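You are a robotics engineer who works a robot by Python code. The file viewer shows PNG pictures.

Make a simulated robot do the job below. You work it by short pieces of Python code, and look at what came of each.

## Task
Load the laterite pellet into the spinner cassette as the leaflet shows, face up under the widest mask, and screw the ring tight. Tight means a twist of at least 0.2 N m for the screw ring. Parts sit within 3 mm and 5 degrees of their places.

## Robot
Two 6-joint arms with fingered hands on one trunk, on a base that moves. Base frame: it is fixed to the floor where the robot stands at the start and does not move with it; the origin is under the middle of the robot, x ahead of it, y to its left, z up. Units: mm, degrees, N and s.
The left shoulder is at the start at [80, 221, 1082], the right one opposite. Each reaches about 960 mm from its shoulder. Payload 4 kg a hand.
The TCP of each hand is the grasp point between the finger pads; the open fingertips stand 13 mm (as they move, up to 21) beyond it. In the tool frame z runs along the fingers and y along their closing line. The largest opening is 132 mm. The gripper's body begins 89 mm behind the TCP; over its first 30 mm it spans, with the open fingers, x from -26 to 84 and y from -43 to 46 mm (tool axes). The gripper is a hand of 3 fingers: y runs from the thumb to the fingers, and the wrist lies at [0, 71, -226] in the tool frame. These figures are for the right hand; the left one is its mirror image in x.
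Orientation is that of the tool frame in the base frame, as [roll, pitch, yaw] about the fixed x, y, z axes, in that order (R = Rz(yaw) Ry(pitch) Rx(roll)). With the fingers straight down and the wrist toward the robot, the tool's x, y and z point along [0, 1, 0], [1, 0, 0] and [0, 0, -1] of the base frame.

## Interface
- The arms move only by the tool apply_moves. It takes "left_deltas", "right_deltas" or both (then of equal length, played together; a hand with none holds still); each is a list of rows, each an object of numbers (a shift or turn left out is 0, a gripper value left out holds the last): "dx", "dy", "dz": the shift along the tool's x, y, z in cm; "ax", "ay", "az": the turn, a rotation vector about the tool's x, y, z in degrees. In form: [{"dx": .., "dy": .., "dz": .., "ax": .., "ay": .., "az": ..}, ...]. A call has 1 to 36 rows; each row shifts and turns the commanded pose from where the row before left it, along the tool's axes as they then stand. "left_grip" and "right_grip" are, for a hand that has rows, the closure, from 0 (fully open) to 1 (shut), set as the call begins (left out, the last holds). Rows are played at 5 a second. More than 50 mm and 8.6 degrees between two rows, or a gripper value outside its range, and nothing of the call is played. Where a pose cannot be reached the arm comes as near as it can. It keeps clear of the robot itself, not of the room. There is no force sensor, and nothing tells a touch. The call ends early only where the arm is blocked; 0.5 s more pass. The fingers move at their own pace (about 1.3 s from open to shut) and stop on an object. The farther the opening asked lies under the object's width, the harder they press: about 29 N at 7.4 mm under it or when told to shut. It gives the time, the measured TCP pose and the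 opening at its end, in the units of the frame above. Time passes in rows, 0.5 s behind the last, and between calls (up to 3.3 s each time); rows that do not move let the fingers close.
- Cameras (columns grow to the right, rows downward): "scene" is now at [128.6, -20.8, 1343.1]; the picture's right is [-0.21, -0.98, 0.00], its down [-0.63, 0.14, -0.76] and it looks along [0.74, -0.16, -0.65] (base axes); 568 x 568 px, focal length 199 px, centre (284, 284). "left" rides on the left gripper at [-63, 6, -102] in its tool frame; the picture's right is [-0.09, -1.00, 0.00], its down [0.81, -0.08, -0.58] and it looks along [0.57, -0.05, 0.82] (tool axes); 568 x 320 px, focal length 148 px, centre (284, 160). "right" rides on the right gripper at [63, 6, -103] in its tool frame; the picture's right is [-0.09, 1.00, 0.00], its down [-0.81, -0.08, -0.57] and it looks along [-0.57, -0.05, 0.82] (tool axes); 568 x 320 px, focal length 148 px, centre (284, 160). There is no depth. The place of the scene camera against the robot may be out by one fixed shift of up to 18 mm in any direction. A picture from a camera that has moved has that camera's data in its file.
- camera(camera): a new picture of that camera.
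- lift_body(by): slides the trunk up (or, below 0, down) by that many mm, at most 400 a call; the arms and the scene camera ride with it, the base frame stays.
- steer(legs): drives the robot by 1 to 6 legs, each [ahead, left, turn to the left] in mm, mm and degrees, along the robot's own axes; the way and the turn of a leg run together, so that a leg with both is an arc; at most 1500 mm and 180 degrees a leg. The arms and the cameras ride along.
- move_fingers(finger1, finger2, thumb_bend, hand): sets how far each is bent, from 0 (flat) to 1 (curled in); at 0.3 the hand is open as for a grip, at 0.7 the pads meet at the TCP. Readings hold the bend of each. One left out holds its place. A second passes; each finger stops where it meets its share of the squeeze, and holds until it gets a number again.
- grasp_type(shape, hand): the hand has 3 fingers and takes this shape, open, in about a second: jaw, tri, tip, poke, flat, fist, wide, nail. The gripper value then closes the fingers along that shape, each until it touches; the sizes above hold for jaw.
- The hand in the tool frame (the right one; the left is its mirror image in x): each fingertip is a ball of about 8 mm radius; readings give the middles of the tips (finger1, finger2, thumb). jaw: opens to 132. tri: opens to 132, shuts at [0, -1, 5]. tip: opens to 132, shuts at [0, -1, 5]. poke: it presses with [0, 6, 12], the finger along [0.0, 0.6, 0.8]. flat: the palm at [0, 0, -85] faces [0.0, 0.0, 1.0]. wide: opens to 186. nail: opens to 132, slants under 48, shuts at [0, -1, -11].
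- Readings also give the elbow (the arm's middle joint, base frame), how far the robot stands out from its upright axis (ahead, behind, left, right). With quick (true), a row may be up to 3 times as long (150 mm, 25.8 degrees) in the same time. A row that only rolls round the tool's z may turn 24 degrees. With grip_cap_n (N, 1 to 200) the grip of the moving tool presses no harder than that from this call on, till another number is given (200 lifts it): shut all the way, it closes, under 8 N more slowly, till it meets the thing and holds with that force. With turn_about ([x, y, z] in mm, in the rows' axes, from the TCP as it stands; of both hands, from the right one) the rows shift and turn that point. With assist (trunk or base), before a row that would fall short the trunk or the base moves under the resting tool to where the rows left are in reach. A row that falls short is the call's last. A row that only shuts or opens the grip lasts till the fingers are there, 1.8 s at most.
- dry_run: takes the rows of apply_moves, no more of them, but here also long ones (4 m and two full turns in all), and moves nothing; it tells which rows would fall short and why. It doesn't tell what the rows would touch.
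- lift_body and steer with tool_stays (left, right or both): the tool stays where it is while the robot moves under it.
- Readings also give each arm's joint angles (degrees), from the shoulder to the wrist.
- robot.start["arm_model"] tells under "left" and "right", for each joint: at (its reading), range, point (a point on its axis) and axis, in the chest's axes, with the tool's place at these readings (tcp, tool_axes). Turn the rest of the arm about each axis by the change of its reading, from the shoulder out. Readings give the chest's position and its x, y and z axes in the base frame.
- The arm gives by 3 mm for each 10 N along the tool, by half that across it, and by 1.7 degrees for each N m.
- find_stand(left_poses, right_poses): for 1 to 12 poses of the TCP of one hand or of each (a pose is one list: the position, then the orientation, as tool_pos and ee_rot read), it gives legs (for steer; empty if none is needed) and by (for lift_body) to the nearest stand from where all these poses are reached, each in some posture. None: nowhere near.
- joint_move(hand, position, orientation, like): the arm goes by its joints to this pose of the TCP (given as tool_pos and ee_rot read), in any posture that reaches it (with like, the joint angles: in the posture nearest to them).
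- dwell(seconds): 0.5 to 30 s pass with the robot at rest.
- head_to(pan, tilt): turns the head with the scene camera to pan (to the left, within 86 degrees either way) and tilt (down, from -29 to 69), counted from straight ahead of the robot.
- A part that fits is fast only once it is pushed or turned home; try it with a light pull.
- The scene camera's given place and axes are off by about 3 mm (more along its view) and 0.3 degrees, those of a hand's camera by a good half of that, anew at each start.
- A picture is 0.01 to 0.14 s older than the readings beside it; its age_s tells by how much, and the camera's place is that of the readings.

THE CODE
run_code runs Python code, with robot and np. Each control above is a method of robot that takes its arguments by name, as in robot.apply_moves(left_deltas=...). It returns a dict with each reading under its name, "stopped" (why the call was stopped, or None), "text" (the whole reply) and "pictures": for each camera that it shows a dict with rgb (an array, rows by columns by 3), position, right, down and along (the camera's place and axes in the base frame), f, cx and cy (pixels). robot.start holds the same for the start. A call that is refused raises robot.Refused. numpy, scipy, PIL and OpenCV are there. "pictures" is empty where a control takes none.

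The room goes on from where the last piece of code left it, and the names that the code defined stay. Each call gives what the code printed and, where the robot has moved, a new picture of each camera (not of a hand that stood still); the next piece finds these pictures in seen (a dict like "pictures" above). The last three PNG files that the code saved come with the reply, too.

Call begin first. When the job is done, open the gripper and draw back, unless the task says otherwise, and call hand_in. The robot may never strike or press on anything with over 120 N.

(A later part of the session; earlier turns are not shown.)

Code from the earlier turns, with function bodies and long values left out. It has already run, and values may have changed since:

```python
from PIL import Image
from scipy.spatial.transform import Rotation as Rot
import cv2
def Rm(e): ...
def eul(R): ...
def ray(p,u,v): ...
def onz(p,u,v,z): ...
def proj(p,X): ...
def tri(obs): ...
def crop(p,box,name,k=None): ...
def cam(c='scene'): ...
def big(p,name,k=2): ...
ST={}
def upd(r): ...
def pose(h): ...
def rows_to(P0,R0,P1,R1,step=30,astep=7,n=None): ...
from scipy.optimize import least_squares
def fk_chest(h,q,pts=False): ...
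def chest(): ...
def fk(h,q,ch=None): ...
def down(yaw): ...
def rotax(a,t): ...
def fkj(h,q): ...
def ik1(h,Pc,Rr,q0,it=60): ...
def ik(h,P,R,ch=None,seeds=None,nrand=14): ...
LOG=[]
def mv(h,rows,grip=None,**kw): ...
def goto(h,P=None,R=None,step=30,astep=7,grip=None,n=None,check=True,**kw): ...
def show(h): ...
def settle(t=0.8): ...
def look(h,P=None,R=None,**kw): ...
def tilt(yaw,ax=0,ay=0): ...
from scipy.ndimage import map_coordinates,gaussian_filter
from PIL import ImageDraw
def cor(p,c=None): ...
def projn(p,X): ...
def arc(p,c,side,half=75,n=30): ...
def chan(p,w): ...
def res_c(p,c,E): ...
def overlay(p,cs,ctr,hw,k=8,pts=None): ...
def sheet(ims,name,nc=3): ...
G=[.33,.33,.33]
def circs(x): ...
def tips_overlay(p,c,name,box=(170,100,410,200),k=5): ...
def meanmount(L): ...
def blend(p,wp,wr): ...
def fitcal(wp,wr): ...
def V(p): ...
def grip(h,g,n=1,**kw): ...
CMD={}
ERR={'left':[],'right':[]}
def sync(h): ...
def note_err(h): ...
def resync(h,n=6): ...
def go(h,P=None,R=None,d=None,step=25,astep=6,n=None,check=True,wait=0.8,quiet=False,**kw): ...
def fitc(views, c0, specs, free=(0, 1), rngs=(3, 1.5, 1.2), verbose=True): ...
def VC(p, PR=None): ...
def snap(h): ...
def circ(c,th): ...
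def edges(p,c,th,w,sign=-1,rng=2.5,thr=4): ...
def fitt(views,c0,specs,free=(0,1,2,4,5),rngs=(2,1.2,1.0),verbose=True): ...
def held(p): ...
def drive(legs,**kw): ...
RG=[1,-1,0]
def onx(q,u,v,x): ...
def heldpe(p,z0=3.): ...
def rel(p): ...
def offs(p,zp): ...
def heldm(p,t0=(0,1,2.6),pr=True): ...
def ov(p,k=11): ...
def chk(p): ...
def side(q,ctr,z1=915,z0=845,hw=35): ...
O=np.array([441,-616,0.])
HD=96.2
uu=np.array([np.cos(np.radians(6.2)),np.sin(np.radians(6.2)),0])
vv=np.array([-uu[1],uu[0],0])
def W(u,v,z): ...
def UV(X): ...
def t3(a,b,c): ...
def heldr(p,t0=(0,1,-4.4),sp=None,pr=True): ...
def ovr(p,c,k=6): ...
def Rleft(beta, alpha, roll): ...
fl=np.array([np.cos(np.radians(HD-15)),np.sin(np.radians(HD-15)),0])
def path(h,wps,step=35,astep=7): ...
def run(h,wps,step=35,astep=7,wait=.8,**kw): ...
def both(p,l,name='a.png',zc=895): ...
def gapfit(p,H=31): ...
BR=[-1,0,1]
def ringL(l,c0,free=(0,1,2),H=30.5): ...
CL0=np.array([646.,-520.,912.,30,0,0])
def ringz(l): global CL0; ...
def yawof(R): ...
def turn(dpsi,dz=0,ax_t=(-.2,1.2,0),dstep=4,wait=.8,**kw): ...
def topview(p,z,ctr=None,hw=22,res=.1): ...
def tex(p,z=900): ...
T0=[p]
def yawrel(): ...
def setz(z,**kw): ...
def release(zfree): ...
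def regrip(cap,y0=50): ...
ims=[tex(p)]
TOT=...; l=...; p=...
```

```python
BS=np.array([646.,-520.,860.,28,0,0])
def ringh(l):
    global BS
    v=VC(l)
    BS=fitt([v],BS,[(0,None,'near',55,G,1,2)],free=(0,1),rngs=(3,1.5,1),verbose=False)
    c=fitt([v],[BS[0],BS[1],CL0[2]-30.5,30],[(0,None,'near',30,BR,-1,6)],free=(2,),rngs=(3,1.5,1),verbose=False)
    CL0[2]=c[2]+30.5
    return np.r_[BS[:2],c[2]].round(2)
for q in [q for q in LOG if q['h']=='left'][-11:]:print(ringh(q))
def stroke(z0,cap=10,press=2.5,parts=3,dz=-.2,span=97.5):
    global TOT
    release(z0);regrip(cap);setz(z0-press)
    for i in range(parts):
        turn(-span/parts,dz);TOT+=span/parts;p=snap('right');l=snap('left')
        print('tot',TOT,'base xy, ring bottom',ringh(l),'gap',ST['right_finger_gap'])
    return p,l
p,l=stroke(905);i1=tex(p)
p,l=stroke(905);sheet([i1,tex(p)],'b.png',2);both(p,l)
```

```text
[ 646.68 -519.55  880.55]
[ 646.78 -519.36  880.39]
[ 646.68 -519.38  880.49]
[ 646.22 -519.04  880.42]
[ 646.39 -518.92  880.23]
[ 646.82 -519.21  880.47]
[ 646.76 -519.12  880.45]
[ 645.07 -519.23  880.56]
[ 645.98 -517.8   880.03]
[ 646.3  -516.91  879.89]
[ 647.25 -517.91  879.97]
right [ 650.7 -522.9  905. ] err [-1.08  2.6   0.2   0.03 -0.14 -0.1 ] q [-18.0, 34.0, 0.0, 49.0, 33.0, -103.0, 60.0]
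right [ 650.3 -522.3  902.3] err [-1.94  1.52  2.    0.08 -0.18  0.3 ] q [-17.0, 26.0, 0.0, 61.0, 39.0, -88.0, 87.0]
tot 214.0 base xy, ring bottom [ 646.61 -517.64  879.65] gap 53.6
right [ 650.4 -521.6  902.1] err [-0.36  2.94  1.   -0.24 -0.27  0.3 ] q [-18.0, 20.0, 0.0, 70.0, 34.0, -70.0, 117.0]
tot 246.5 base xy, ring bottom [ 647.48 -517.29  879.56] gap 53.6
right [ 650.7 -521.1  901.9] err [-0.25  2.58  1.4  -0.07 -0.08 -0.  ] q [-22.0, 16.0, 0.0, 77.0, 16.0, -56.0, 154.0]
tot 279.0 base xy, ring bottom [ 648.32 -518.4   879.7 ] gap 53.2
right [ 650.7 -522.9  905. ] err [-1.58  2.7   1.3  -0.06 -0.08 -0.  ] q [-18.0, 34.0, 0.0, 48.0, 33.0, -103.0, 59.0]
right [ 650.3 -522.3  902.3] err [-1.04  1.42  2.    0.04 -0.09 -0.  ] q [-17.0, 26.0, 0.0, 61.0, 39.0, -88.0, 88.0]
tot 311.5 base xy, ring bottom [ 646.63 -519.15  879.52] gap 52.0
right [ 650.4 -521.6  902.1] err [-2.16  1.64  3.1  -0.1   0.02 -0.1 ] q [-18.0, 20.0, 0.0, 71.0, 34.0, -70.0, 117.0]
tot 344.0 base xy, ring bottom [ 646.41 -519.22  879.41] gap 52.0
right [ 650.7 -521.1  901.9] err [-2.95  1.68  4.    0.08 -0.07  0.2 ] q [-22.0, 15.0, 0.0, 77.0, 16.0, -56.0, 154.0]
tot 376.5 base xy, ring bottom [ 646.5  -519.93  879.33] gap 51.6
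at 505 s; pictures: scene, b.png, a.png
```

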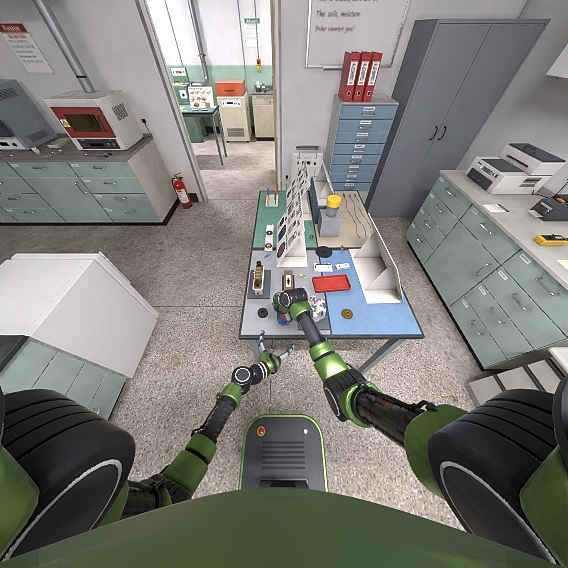

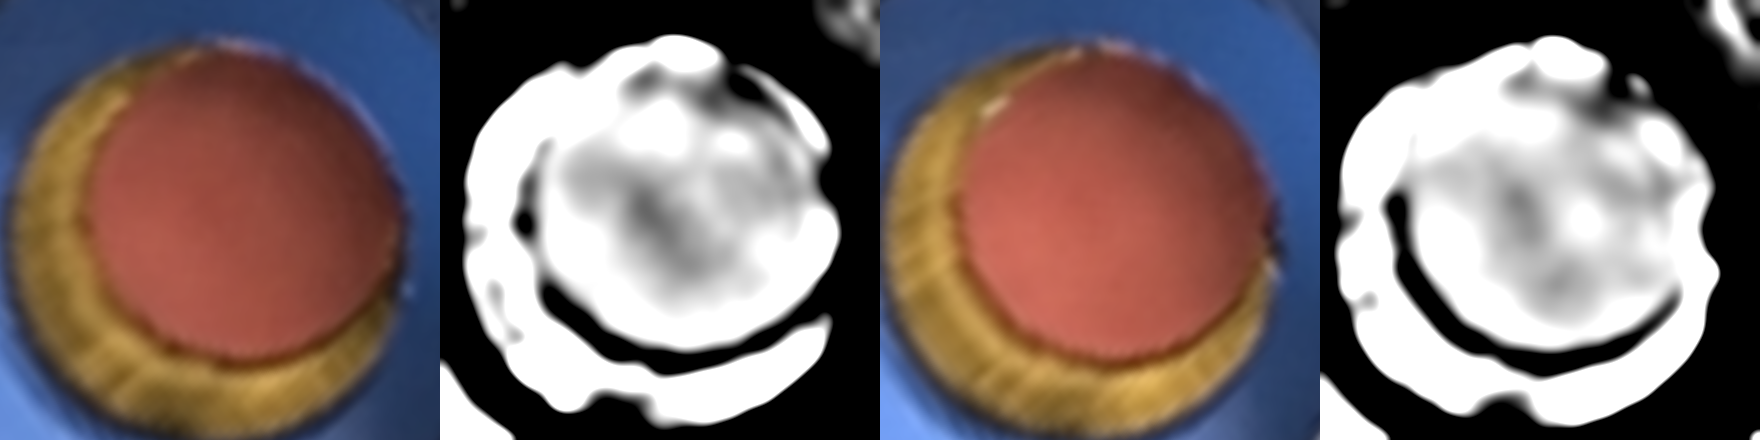

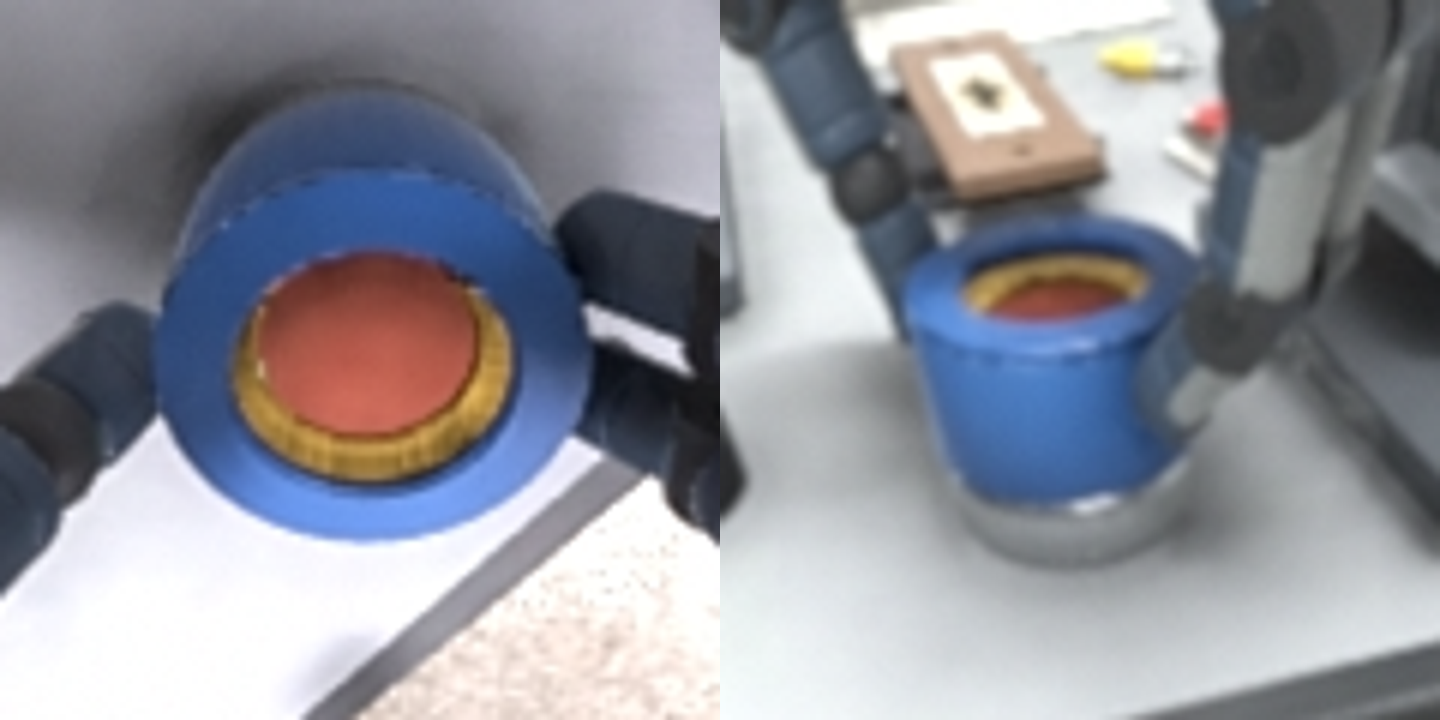

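```python
release(904.5);turn(-5-yawrel(),dstep=8,wait=0);go('right',d=[0,0,45],step=10)
p=snap('right')
SP_TOP=[(0,16.2,'far',80,[0,1,0],1,6)]
m=fitt([V(p)],[649,-520,902,16.2],SP_TOP,free=(0,1),rngs=(3,2,1))
RL=Rleft(-15,20,8.5)
AXW=np.array([m[0],m[1],0])
tm=np.array([6,-.5,4.5])
def LP(back,h,ax=None): return (AXW if ax is None else ax)+[0,0,h]-RL@tm-back*fl
upd(robot.move_fingers(hand='left',finger1=.27,finger2=.45,thumb_bend=.45));settle();print(ST['left_fingertips'],ST['left_finger_gap'])
LV=[]
for back,h in((100,890),(70,885),(45,880)):
    go('left',LP(back,h),RL,step=12);LV.append(snap('left'))
print(np.mean(ERR['left'],0));p=snap('right')
sheet([Image.fromarray(q['rgb']).resize((1136,640),Image.BICUBIC) for q in(LV[-1],p)],'a.png',1)
```

```text
right [ 650.3 -521.8  949.5] err [-2.11  3.64  3.1   0.1  -0.1  -0.  ] gap 76.0 q [-18.0, 21.0, 0.0, 77.0, 36.0, -82.0, 112.0]
fit [ 650.44 -518.82  902.     16.2     0.      0.  ] n [30] med 0.11
[[-12.2, 76.1, 4.5], [11.9, 50.7, 6.1], [0.3, -49.8, 4.6]] 112.7
left [ 635.2 -619.8  897.2] err [ 2.81  2.75  0.72  0.16 -0.06 -0.01] gap 112.7 q [-19.0, -18.0, 0.0, 87.0, 83.0, -36.0, -0.0]
left [ 639.8 -590.2  892.2] err [ 0.22  0.2   0.72  0.16 -0.06 -0.01] gap 112.7 q [-19.0, -14.0, 0.0, 83.0, 83.0, -36.0, -0.0]
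left [ 643.6 -565.5  887.2] err [ 1.39  1.59  0.12  0.26 -0.08 -0.11] gap 112.7 q [-18.0, -9.0, 0.0, 78.0, 84.0, -37.0, -1.0]
[ 1.718737    1.58258094  0.78642715  0.13688851 -0.08410916 -0.05184608]
at 520 s; pictures: scene, right, left, a.png
```

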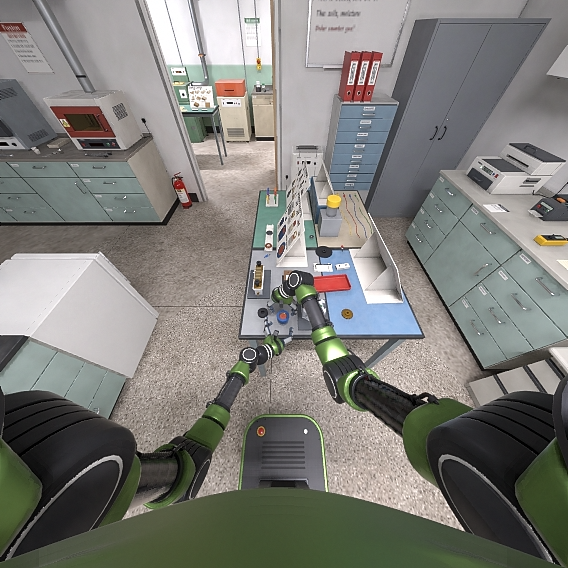

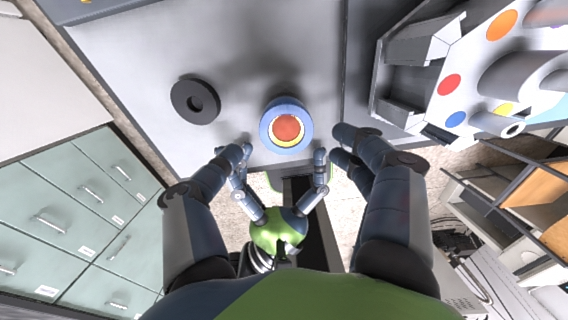

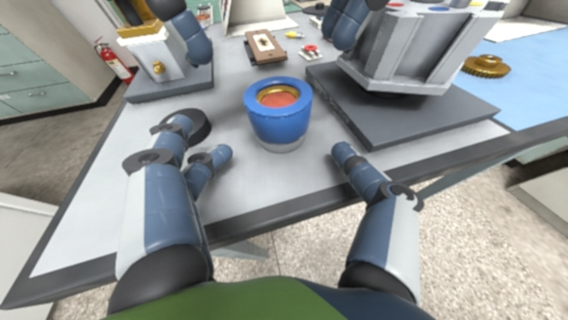

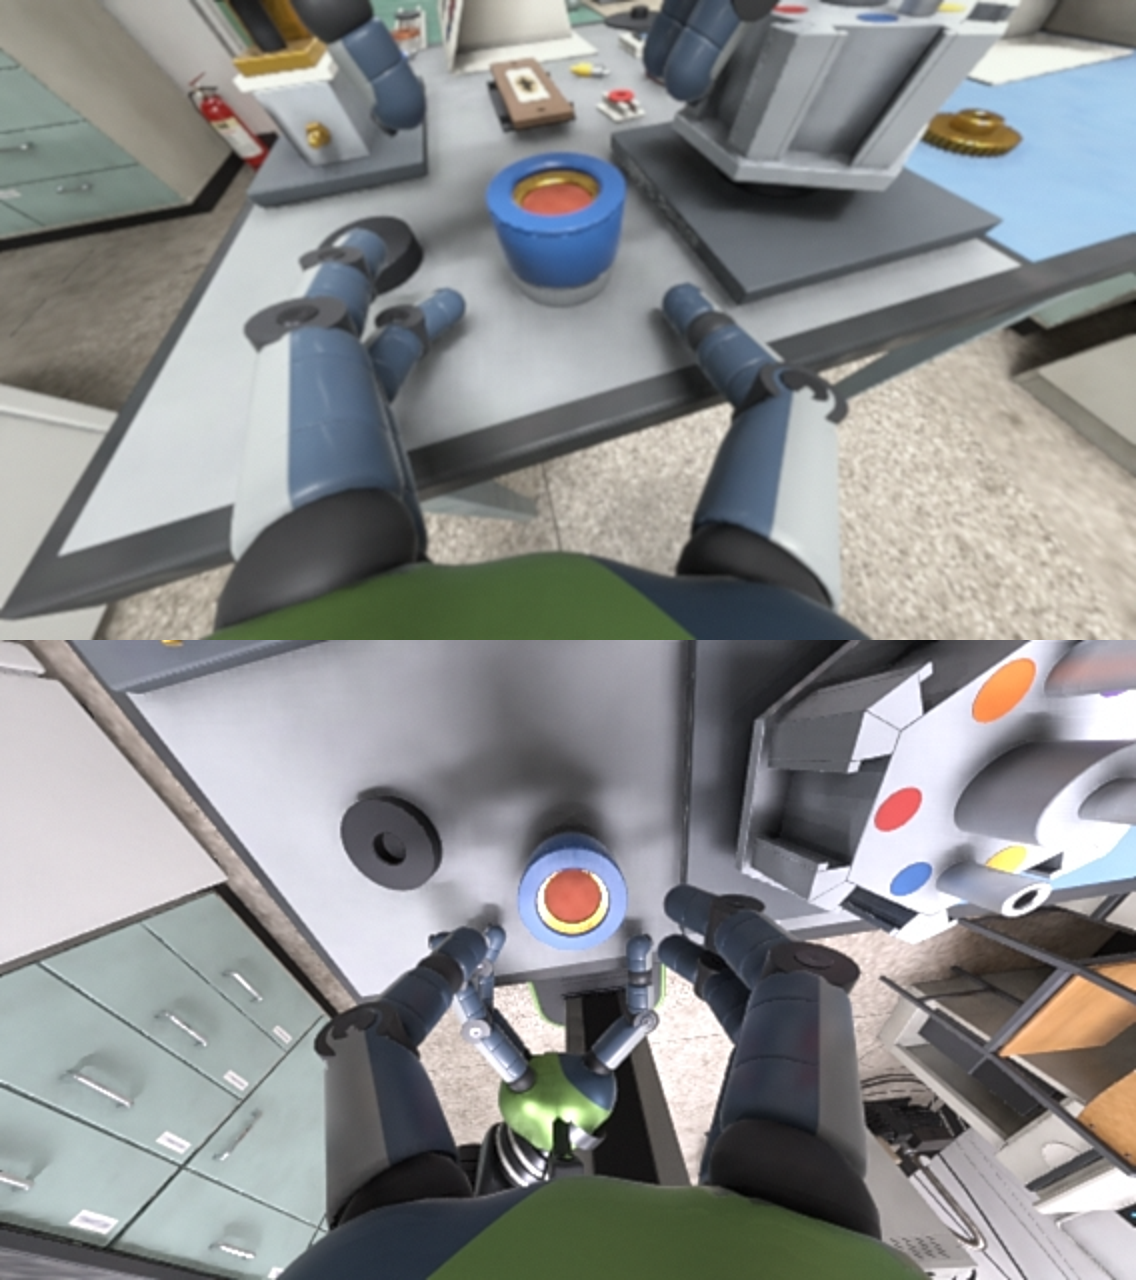

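```python
resync('left',4)
upd(robot.move_fingers(hand='left',finger1=.25,finger2=.485,thumb_bend=.485));settle();print(ST['left_fingertips'])
go('left',LP(20,875),RL,step=8);go('left',LP(0,872),RL,step=5);l=snap('left');p=snap('right')
def tipsW(h): 
    P,R=CMD[h];return np.array([P+R@np.array(t) for t in ST[h+'_fingertips']])
print(tipsW('left').round(1),AXW)
def drawtips(p,T,ctr,hw=70,k=7):
    v=V(p);im=overlay(v,[[*AXW[:2],860,28],[*AXW[:2],910,30]],ctr,hw,k);u=projn(v,np.array(ctr,float)[None])[0];x0,y0=int(u[0]-hw),int(u[1]-hw);d=ImageDraw.Draw(im)
    for X in T:
        w=X-v['position'];w/=np.linalg.norm(w);a=np.cross(w,[0,0,1]);a/=np.linalg.norm(a);b=np.cross(w,a);th=np.linspace(0,6.283,30)
        for a_,b_ in (projn(v,X+8*(np.outer(np.cos(th),a)+np.outer(np.sin(th),b)))-[x0,y0])*k:d.ellipse((a_-1,b_-1,a_+1,b_+1),fill='yellow')
    return im
sheet([drawtips(p,tipsW('left'),AXW+[0,0,875],60,7),drawtips(l,tipsW('left'),AXW+[0,0,885],70,6)],'a.png',2)
```

```text
resync [ 1.72  1.58  0.79  0.14 -0.08 -0.05]
[[-12.0, 78.9, 2.7], [11.7, 44.1, 6.1], [0.5, -45.1, 3.9]]
left [ 647.4 -540.8  882.2] err [ 0.17 -0.01 -1.98  0.26 -0.08 -0.11] gap 109.8 q [-18.0, -6.0, 0.0, 74.0, 85.0, -37.0, -3.0]
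left [ 650.5 -521.   879.2] err [ 0.11  0.22 -0.38  0.26 -0.08 -0.11] gap 109.8 q [-18.0, -2.0, 0.0, 70.0, 86.0, -37.0, -4.0]
[[ 576.7 -498.9  900.4]
 [ 606.3 -510.1  872.4]
 [ 694.7 -526.6  871.1]] [ 650.43659356 -518.81641041    0.        ]
at 526 s; pictures: scene, left, a.png
```

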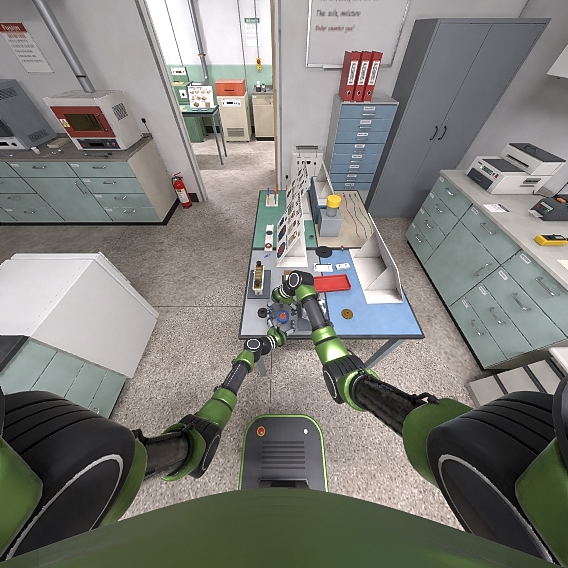

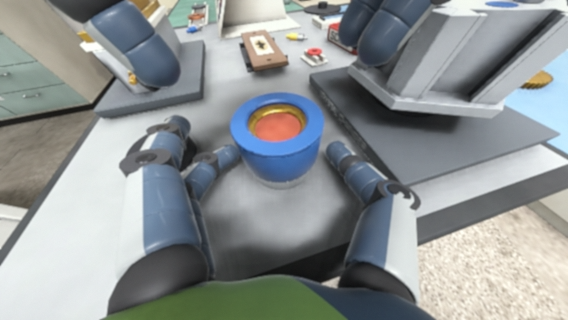

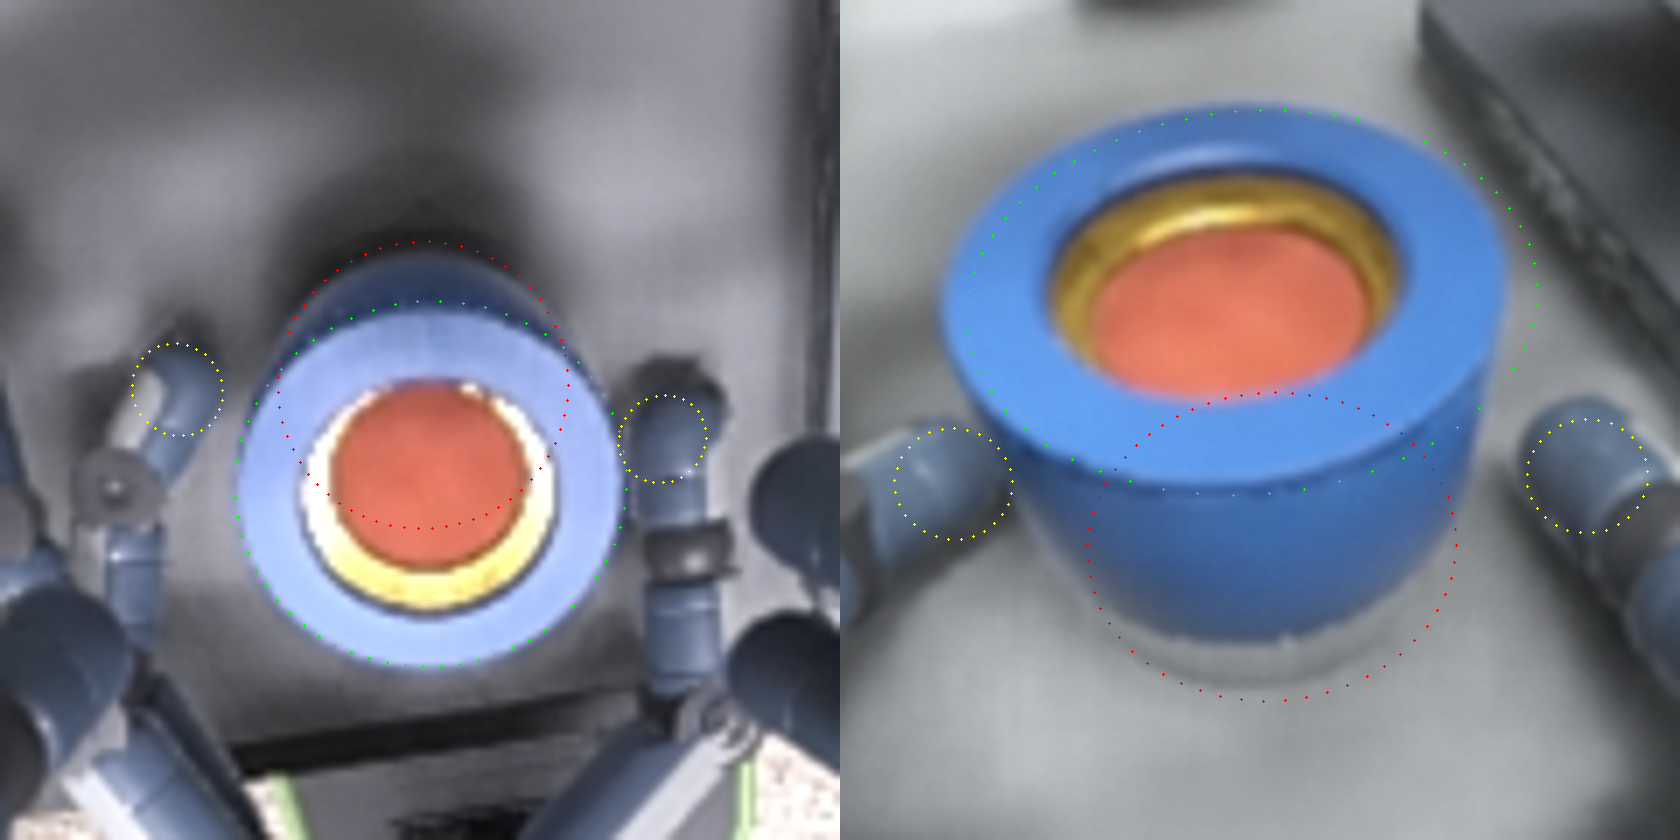

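```python
AX2=AXW-1.5*uu-1.8*fl
go('left',LP(0,872,AX2),RL,step=3,quiet=True)
upd(robot.move_fingers(hand='left',finger2=.51,thumb_bend=.51));settle();print(ST['left_fingertips'])
go('left',LP(0,868.8,AX2),RL,step=1.5,grip_cap_n=20)
print(ST['left_fingertips'],ST['left_bend'])
r=upd(robot.move_fingers(hand='left',finger2=.62,thumb_bend=.62));settle(1.5);print(ST['left_fingertips'],ST['left_bend']);show('left')
l=snap('left');p=snap('right')
sheet([drawtips(p,tipsW('left'),AXW+[0,0,875],60,7),drawtips(l,tipsW('left'),AXW+[0,0,885],70,6)],'a.png',2)
```

```text
[[-12.0, 78.9, 2.7], [12.2, 39.9, 6.1], [-0.5, -41.7, 3.8]]
left [ 648.7 -523.   876. ] err [ 1.17 -0.53  0.22  0.14 -0.27 -0.17] gap 104.4 q [-18.0, -2.0, 0.0, 69.0, 87.0, -37.0, -5.0]
[[-12.0, 78.9, 2.7], [12.2, 39.9, 6.1], [0.2, -40.6, 4.7]] [0.25, 0.51, 0.52]
[[-12.0, 78.9, 2.7], [11.5, 32.8, 7.1], [0.6, -31.9, 5.1]] [0.25, 0.54, 0.57]
left [649.8, -523.7, 875.9] [156.9, 68.3, -123.0] gap 96.4 [-17.8, -2.4, 0.0, 69.4, 86.0, -36.6, -4.8] t 532.8
at 533 s; pictures: scene, left, a.png
```

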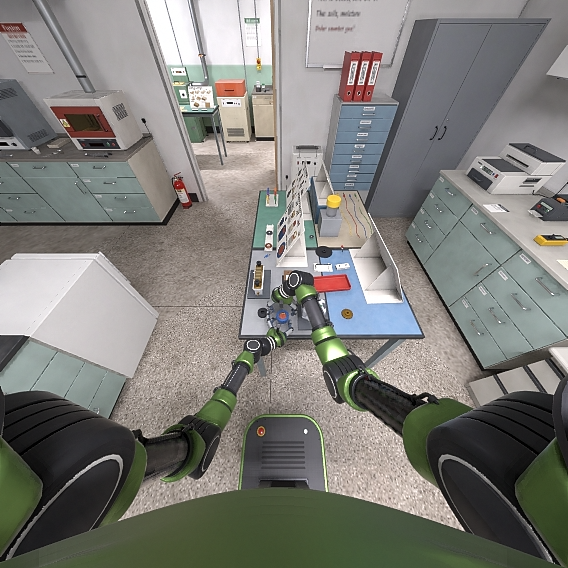

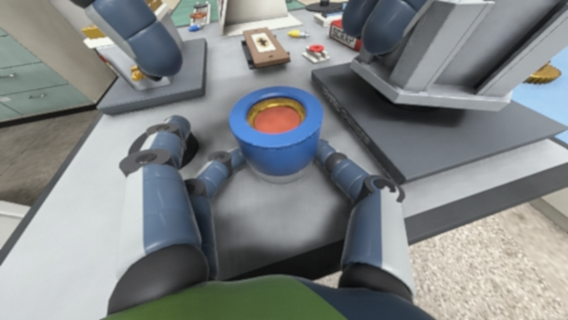

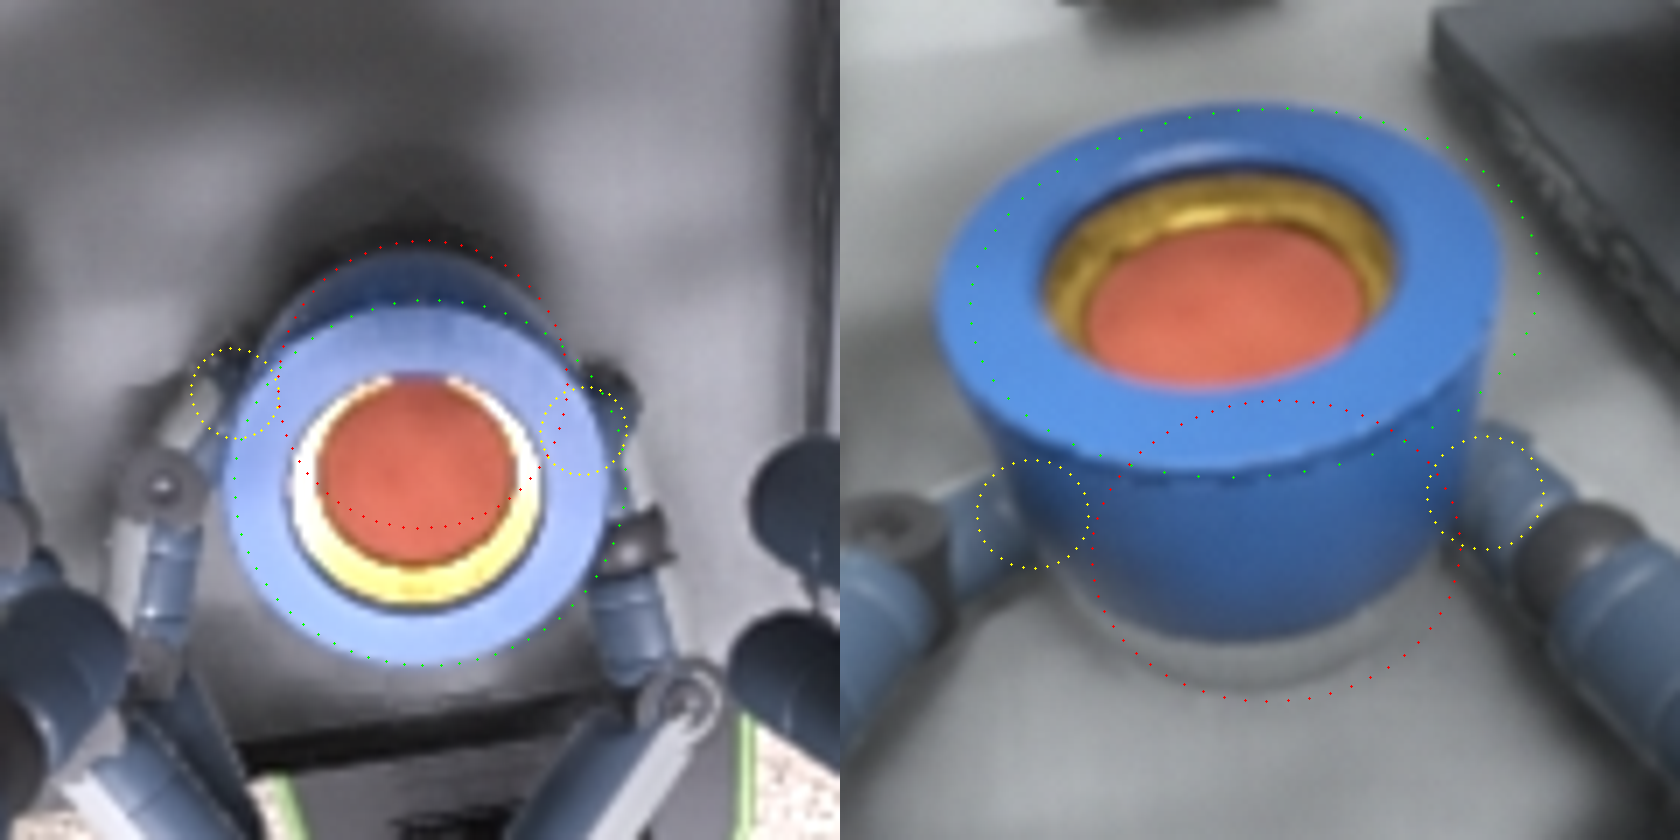

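```python
Pc,Rc=CMD['right']
def ringtop(p,c0,free=(0,1,2)):
    return fitt([VC(p)],c0,[(0,29.9,'far',85,BR,-1,6),(0,19.7,'all',0,BR,1,8)],free=free,rngs=(3,1.5,1))
c=ringtop(p,[Pc[0],Pc[1],908,30])
print('in tool',(Rc.T@(c[:3]-Pc)).round(2))
go('right',[*(c[:2]-(Rc@[-.2,1.2,0])[:2]),925],step=8);p=snap('right');c=ringtop(p,c)
print('in tool',(Rc.T@(c[:3]-CMD['right'][0])).round(2))
def turnrows(P,R,dpsi,ax_t=(-.2,1.2,0),dstep=6):
    A=P+R@np.array(ax_t);n=int(np.ceil(abs(dpsi)/dstep));w=[]
    for i in range(1,n+1):
        Q=Rot.from_euler('z',dpsi*i/n,degrees=True).as_matrix();w.append((A+Q@(P-A),Q@R))
    return w
P1=np.r_[CMD['right'][0][:2],902.]
for dp in(55,-43):
    rows=path('right',[(P1,Rc)]+turnrows(P1,Rc,dp));print(dp,len(rows),robot.dry_run(right_deltas=rows)['text'])
overlay(VC(p),[[*c[:3],29.9],[*c[:3],19.7]],c[:3],60,8).save('a.png')
```

```text
fit [ 649.68 -521.8   906.47   30.      0.      0.  ] n [30, 60] med 0.29
in tool [ 0.05 -1.24 43.01]
right [ 648.5 -521.6  925. ] err [-2.47  3.33  1.9   0.1  -0.1  -0.  ] gap 76.0 q [-18.0, 21.0, 0.0, 72.0, 36.0, -78.0, 110.0]
fit [ 649.07 -521.97  908.42   30.      0.      0.  ] n [30, 38] med 0.18
in tool [-0.35  0.36 16.58]
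55 11 every row is in reach
right fingertips at the last pose, as now bent (base frame): [[663.0, -475.0, 899.0], [682.0, -489.0, 899.0], [621.0, -559.0, 899.0]]
-43 9 every row is in reach
right fingertips at the last pose, as now bent (base frame): [[690.0, -540.0, 899.0], [673.0, -557.0, 899.0], [612.0, -487.0, 899.0]]
at 535 s; pictures: scene, right, a.png
```

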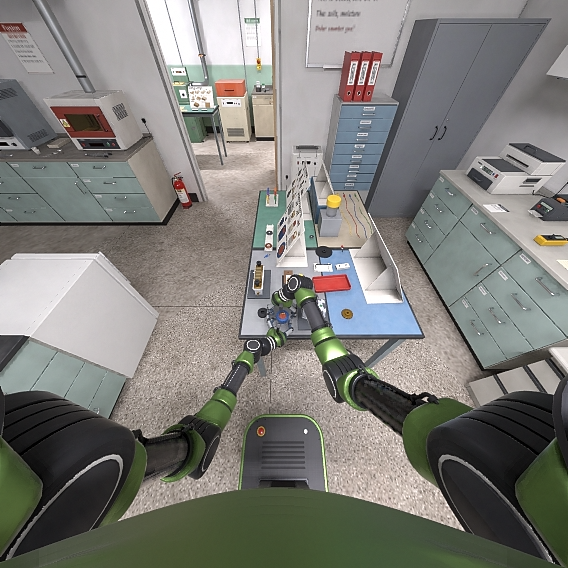

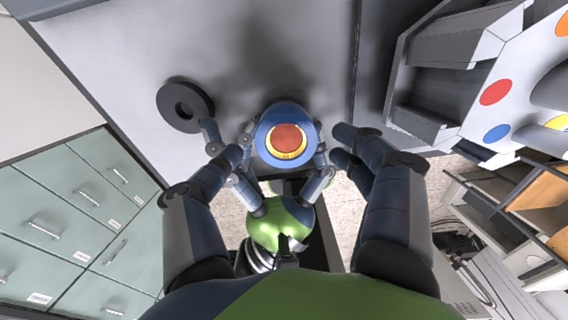

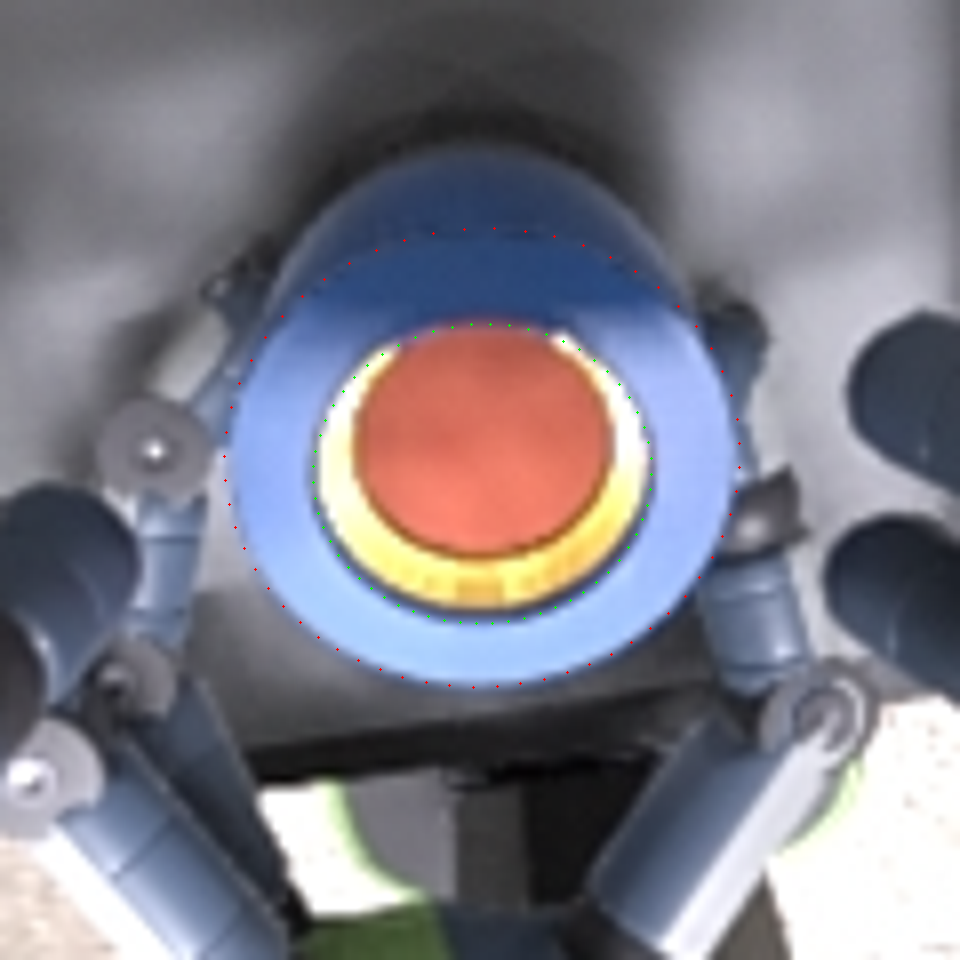

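```python
def gray(p):
    g=cv2.cvtColor(p['rgb'],cv2.COLOR_RGB2GRAY).astype('f4');m=gaussian_filter(g,8);s_=np.sqrt(gaussian_filter((g-m)**2,8))+4
    return np.clip((gaussian_filter(g,.7)-m)/s_*50+128,0,255).astype('u1')
def rotof(p0,p1,far=True):
    # rotation of the camera between two pictures, from features of the far room (below/aside the table)
    v=VC(p0);g0,g1=gray(p0),gray(p1)
    U,Vv=np.meshgrid(np.arange(568)+.5,np.arange(320)+.5)
    D=v['along']+((U-284)/148)[...,None]*v['right']+((Vv-160)/148)[...,None]*v['down']
    t=(860-v['position'][2])/np.minimum(D[...,2],-1e-3);X=v['position']+D*t[...,None];a=(X-O)@uu;b=(X-O)@vv
    off=((a<-40)|(b<-60))
    hand=(U>105)&(U<455)
    mask=(off&~hand).astype('u1');mask[:8]=0;mask[-8:]=0;mask[:,:8]=0;mask[:,-8:]=0;mask[285:,60:500]=0
    f=cv2.goodFeaturesToTrack(g0,300,.01,5,mask=mask)
    f1,st,_=cv2.calcOpticalFlowPyrLK(g0,g1,f,None,winSize=(15,15),maxLevel=2,criteria=(3,40,.005))
    f=f[st[:,0]==1,0];f1=f1[st[:,0]==1,0]
    def dr(f):
        d=v['along']+((f[:,:1]+.5-284)/148)*v['right']+((f[:,1:]+.5-160)/148)*v['down'];return d/np.linalg.norm(d,axis=1)[:,None]
    d0,d1=dr(f),dr(f1)
    o=least_squares(lambda r:(Rot.from_rotvec(r,degrees=True).apply(d1)-d0).ravel()*148,np.zeros(3),loss='cauchy',f_scale=.1)
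    return o.x,len(f),np.median(np.abs(o.fun))
go('right',[*(c[:2]-(Rc@[-.2,1.2,0])[:2]),903],step=6)
L0=snap('left');settle(.5);print(rotof(L0,snap('left')))
def gauge(tag=''):
    l=snap('left');r_,n,e=rotof(L0,l)
    v=VC(l)
    b=fitt([v],[BS[0],BS[1],860,28],[(0,None,'near',40,G,1,1)],free=(0,1),rngs=(3,1.5,1),verbose=False) if False else None
    print(tag,'left twist',r_.round(3),'n',n,'res',round(e,3),'| L rot',ST['left_ee_rot'],'tips',ST['left_fingertips'][1:],'R gap',ST['right_finger_gap']);return l
def stroke2(cap=10,z0=903,press=1.,parts=3,y0=30,span=75):
    global TOT
    turn(y0-yawrel(),dstep=8,wait=0);grip('right',1,1,grip_cap_n=cap);grip('right',1,4);setz(z0-press);out=[gauge('gripped')]
    for i in range(parts):
        turn(-span/parts,0);TOT+=span/parts;out.append(gauge('tot %d'%TOT))
    return out
LL=stroke2();release(903);settle(.5);LL.append(gauge('released'))
def ltop(l): return overlay(VC(l),[],AXW+[0,0,895],55,5)
sheet([ltop(q) for q in [L0]+LL],'a.png',3)
```

```text
right [ 647.9 -521.8  903. ] err [-2.07  2.89  3.2   0.1  -0.1  -0.  ] gap 76.0 q [-18.0, 22.0, 0.0, 68.0, 37.0, -75.0, 108.0]
(array([ 0.02896734, -0.02134073,  0.00789015]), 56, np.float64(0.00878294515233713))
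gripped left twist [-0.313  0.177 -0.029] n 43 res 2.67 | L rot [156.9, 68.3, -123.0] tips [[11.5, 32.8, 7.1], [0.6, -31.9, 5.1]] R gap 52.3
right [ 647.9 -522.   902. ] err [-1.76  4.11  2.5   0.14 -0.18  0.4 ] q [-18.0, 24.0, 0.0, 65.0, 38.0, -81.0, 98.0]
tot 401 left twist [ 0.142 -0.075  0.011] n 55 res 1.234 | L rot [156.9, 68.3, -123.0] tips [[11.5, 32.8, 7.1], [0.6, -31.9, 5.1]] R gap 52.3
right [ 648.  -521.5  902. ] err [-1.76  4.89  2.4  -0.05 -0.19  0.1 ] q [-19.0, 19.0, 0.0, 71.0, 32.0, -67.0, 122.0]
tot 426 left twist [ 0.134 -0.092  0.026] n 51 res 0.091 | L rot [156.9, 68.3, -123.0] tips [[11.5, 32.8, 7.1], [0.6, -31.9, 5.1]] R gap 52.3
right [ 648.3 -521.1  902. ] err [-2.16  4.76  1.7  -0.12 -0.16  0.4 ] q [-22.0, 16.0, 0.0, 76.0, 18.0, -57.0, 151.0]
tot 451 left twist [ 0.086 -0.027 -0.017] n 51 res 0.128 | L rot [156.9, 68.3, -123.1] tips [[12.1, 34.2, 6.7], [0.6, -31.9, 5.1]] R gap 52.6
released left twist [ 0.107 -0.042  0.009] n 52 res 0.111 | L rot [156.9, 68.3, -123.1] tips [[12.1, 34.2, 6.7], [0.6, -31.9, 5.1]] R gap 74.6
at 553 s; pictures: scene, right, a.png
```

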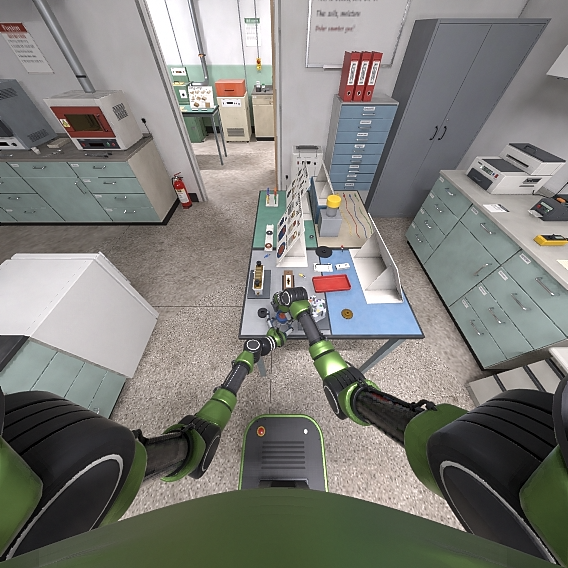

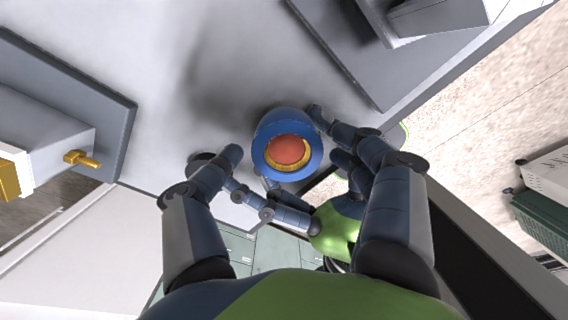

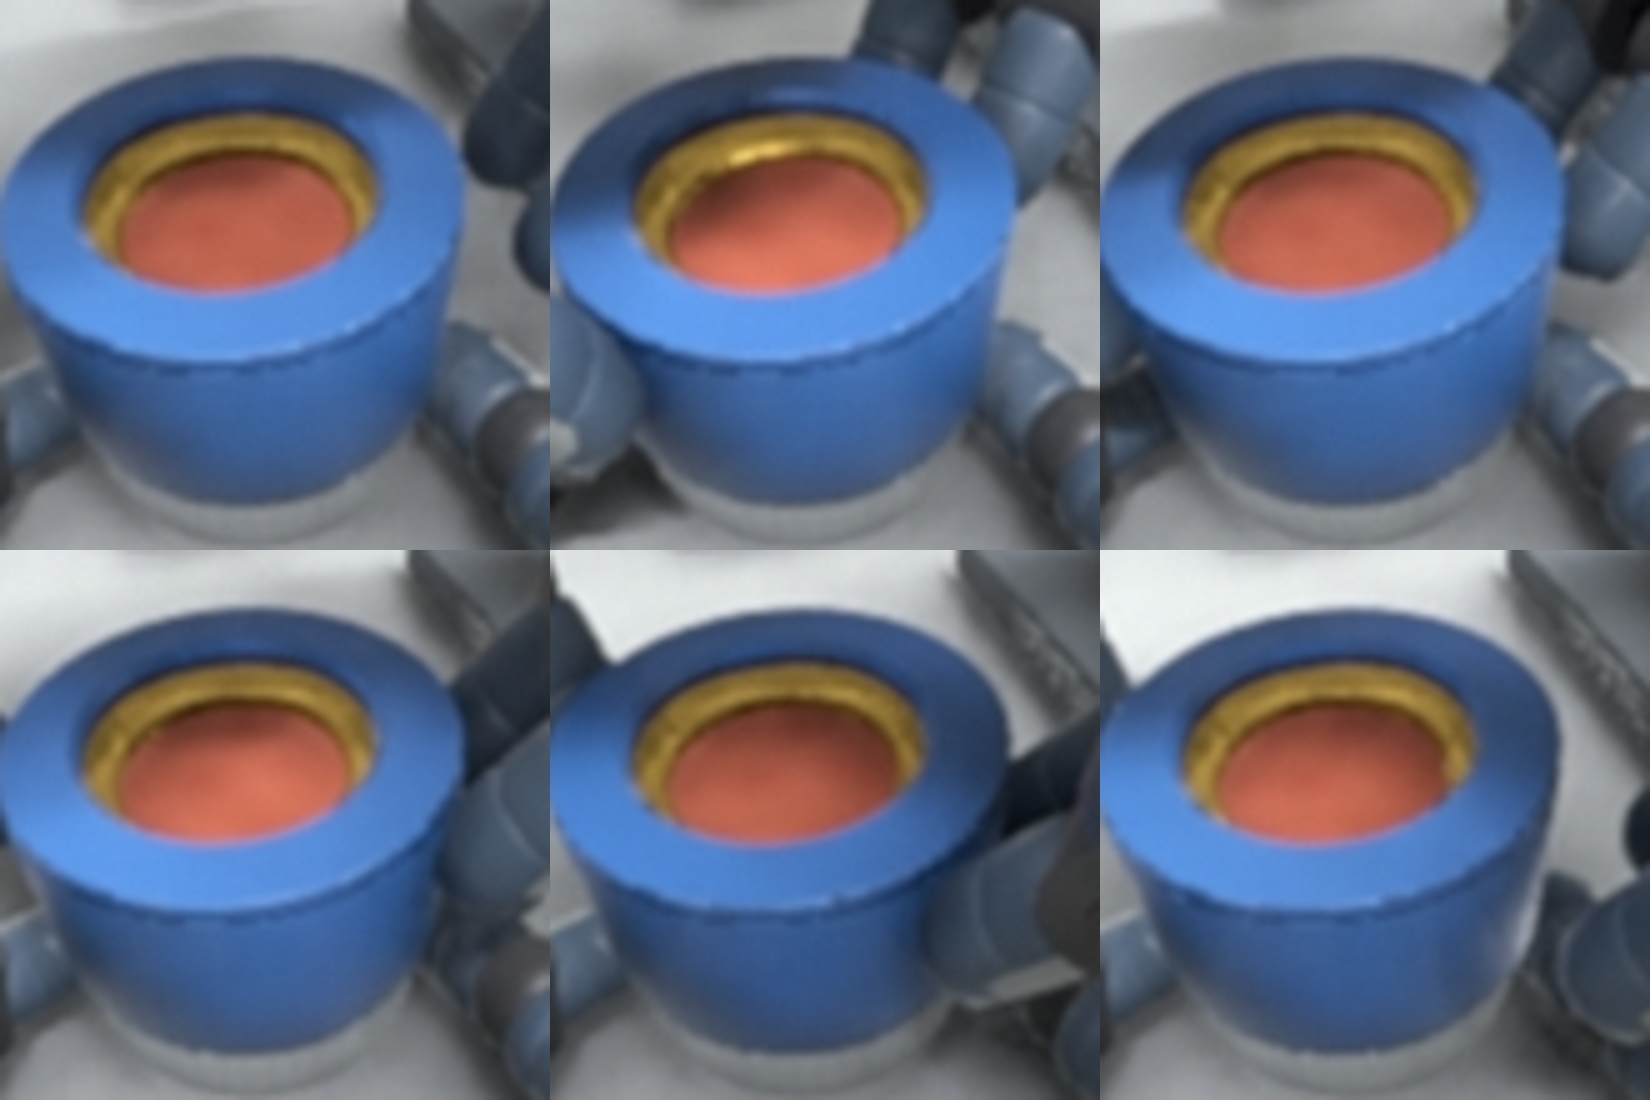

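```python
def rotof(p0,p1,dbg=False):
    v=VC(p0);g0,g1=gray(p0),gray(p1)
    U,Vv=np.meshgrid(np.arange(568)+.5,np.arange(320)+.5)
    D=v['along']+((U-284)/148)[...,None]*v['right']+((Vv-160)/148)[...,None]*v['down']
    t=(860-v['position'][2])/np.minimum(D[...,2],-1e-3);X=v['position']+D*t[...,None];a=(X-O)@uu;b=(X-O)@vv
    mask=(((a<-25)|(b<-35))&((U<100)|(U>440))).astype('u1');mask[:8]=0;mask[-8:]=0;mask[:,:8]=0;mask[:,-8:]=0;mask[280:,80:470]=0
    f=cv2.goodFeaturesToTrack(g0,300,.005,4,mask=mask)
    f1,st,_=cv2.calcOpticalFlowPyrLK(g0,g1,f,None,winSize=(15,15),maxLevel=0,criteria=(3,40,.005))
    fb,st2,_=cv2.calcOpticalFlowPyrLK(g1,g0,f1,None,winSize=(15,15),maxLevel=0,criteria=(3,40,.005))
    ok=(st[:,0]==1)&(st2[:,0]==1)&(np.linalg.norm(fb-f,axis=2)[:,0]<.15);f=f[ok,0];f1=f1[ok,0]
    def dr(f):
        d=v['along']+((f[:,:1]+.5-284)/148)*v['right']+((f[:,1:]+.5-160)/148)*v['down'];return d/np.linalg.norm(d,axis=1)[:,None]
    d0,d1=dr(f),dr(f1);F=lambda r:(Rot.from_rotvec(r,degrees=True).apply(d1)-d0)*148
    o=least_squares(lambda r:F(r).ravel(),np.zeros(3),loss='soft_l1',f_scale=.2)
    o=least_squares(lambda r:F(r).ravel(),o.x,loss='cauchy',f_scale=.1)
    if dbg:
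        im=Image.fromarray(p1['rgb']).resize((1136,640));d=ImageDraw.Draw(im)
        for a,b in zip(f,f1):d.line([*(2*a+1),*(2*a+1+20*(b-a))],fill='red');d.ellipse([*(2*a),*(2*a+2)],fill='yellow')
        im.save('b.png')
    return o.x,len(f),np.median(np.abs(o.fun))
PEL=np.array([646.5,-517.,900.4,16,0,0]);RTP=np.array([646.5,-517,909.,30,0,0])
def lipgap(l):
    global PEL,RTP
    v=VC(l)
    PEL=fitt([v],PEL,[(0,None,'far',80,RG,-1,5)],free=(0,1),rngs=(4,2,1),verbose=False)
    RTP[:2]=PEL[:2];RTP=fitt([v],RTP,[(0,20,'near',35,BR,1,8)],free=(2,),rngs=(3,2,1),verbose=False)
    return np.r_[PEL[:2],RTP[2]].round(2)
for q in [L0]+LL:print(rotof(L0,q,True),lipgap(q))
overlay(VC(q),[PEL,[*RTP[:3],20],RTP],RTP[:3],55,8).save('a.png')
p=snap('right');Pc,Rc=CMD['right'];c=ringtop(p,[Pc[0],Pc[1],907,30]);print('in tool',(Rc.T@(c[:3]-Pc)).round(2),ST['robot x, y, heading'],ST['chest position'])
```

```text
(array([0., 0., 0.]), 243, np.float64(0.0)) [ 645.99 -513.48  907.4 ]
(array([-0.01060151,  0.00639098,  0.04840987]), 160, np.float64(0.0043230453684295345)) [ 646.2  -513.8   907.66]
(array([ 0.00486597,  0.00883718, -0.03856325]), 189, np.float64(0.004659645910738974)) [ 645.85 -513.21  907.1 ]
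(array([ 0.01153585, -0.00254523, -0.02230971]), 184, np.float64(0.004688958990783587)) [ 645.89 -513.26  907.24]
(array([ 0.0271412 ,  0.02085124, -0.05423578]), 186, np.float64(0.007158532709993004)) [ 645.4  -513.2   907.06]
(array([ 0.02770068,  0.01344806, -0.04128915]), 192, np.float64(0.009666019559037231)) [ 645.52 -513.09  906.96]
fit [ 648.39 -522.59  905.48   30.      0.      0.  ] n [30, 41] med 0.28
in tool [-1.11  1.09 -2.46] [710.1, -1089.8, 96.0] [710.4, -1091.6, 1507.7]
at 553 s; pictures: b.png, a.png
```

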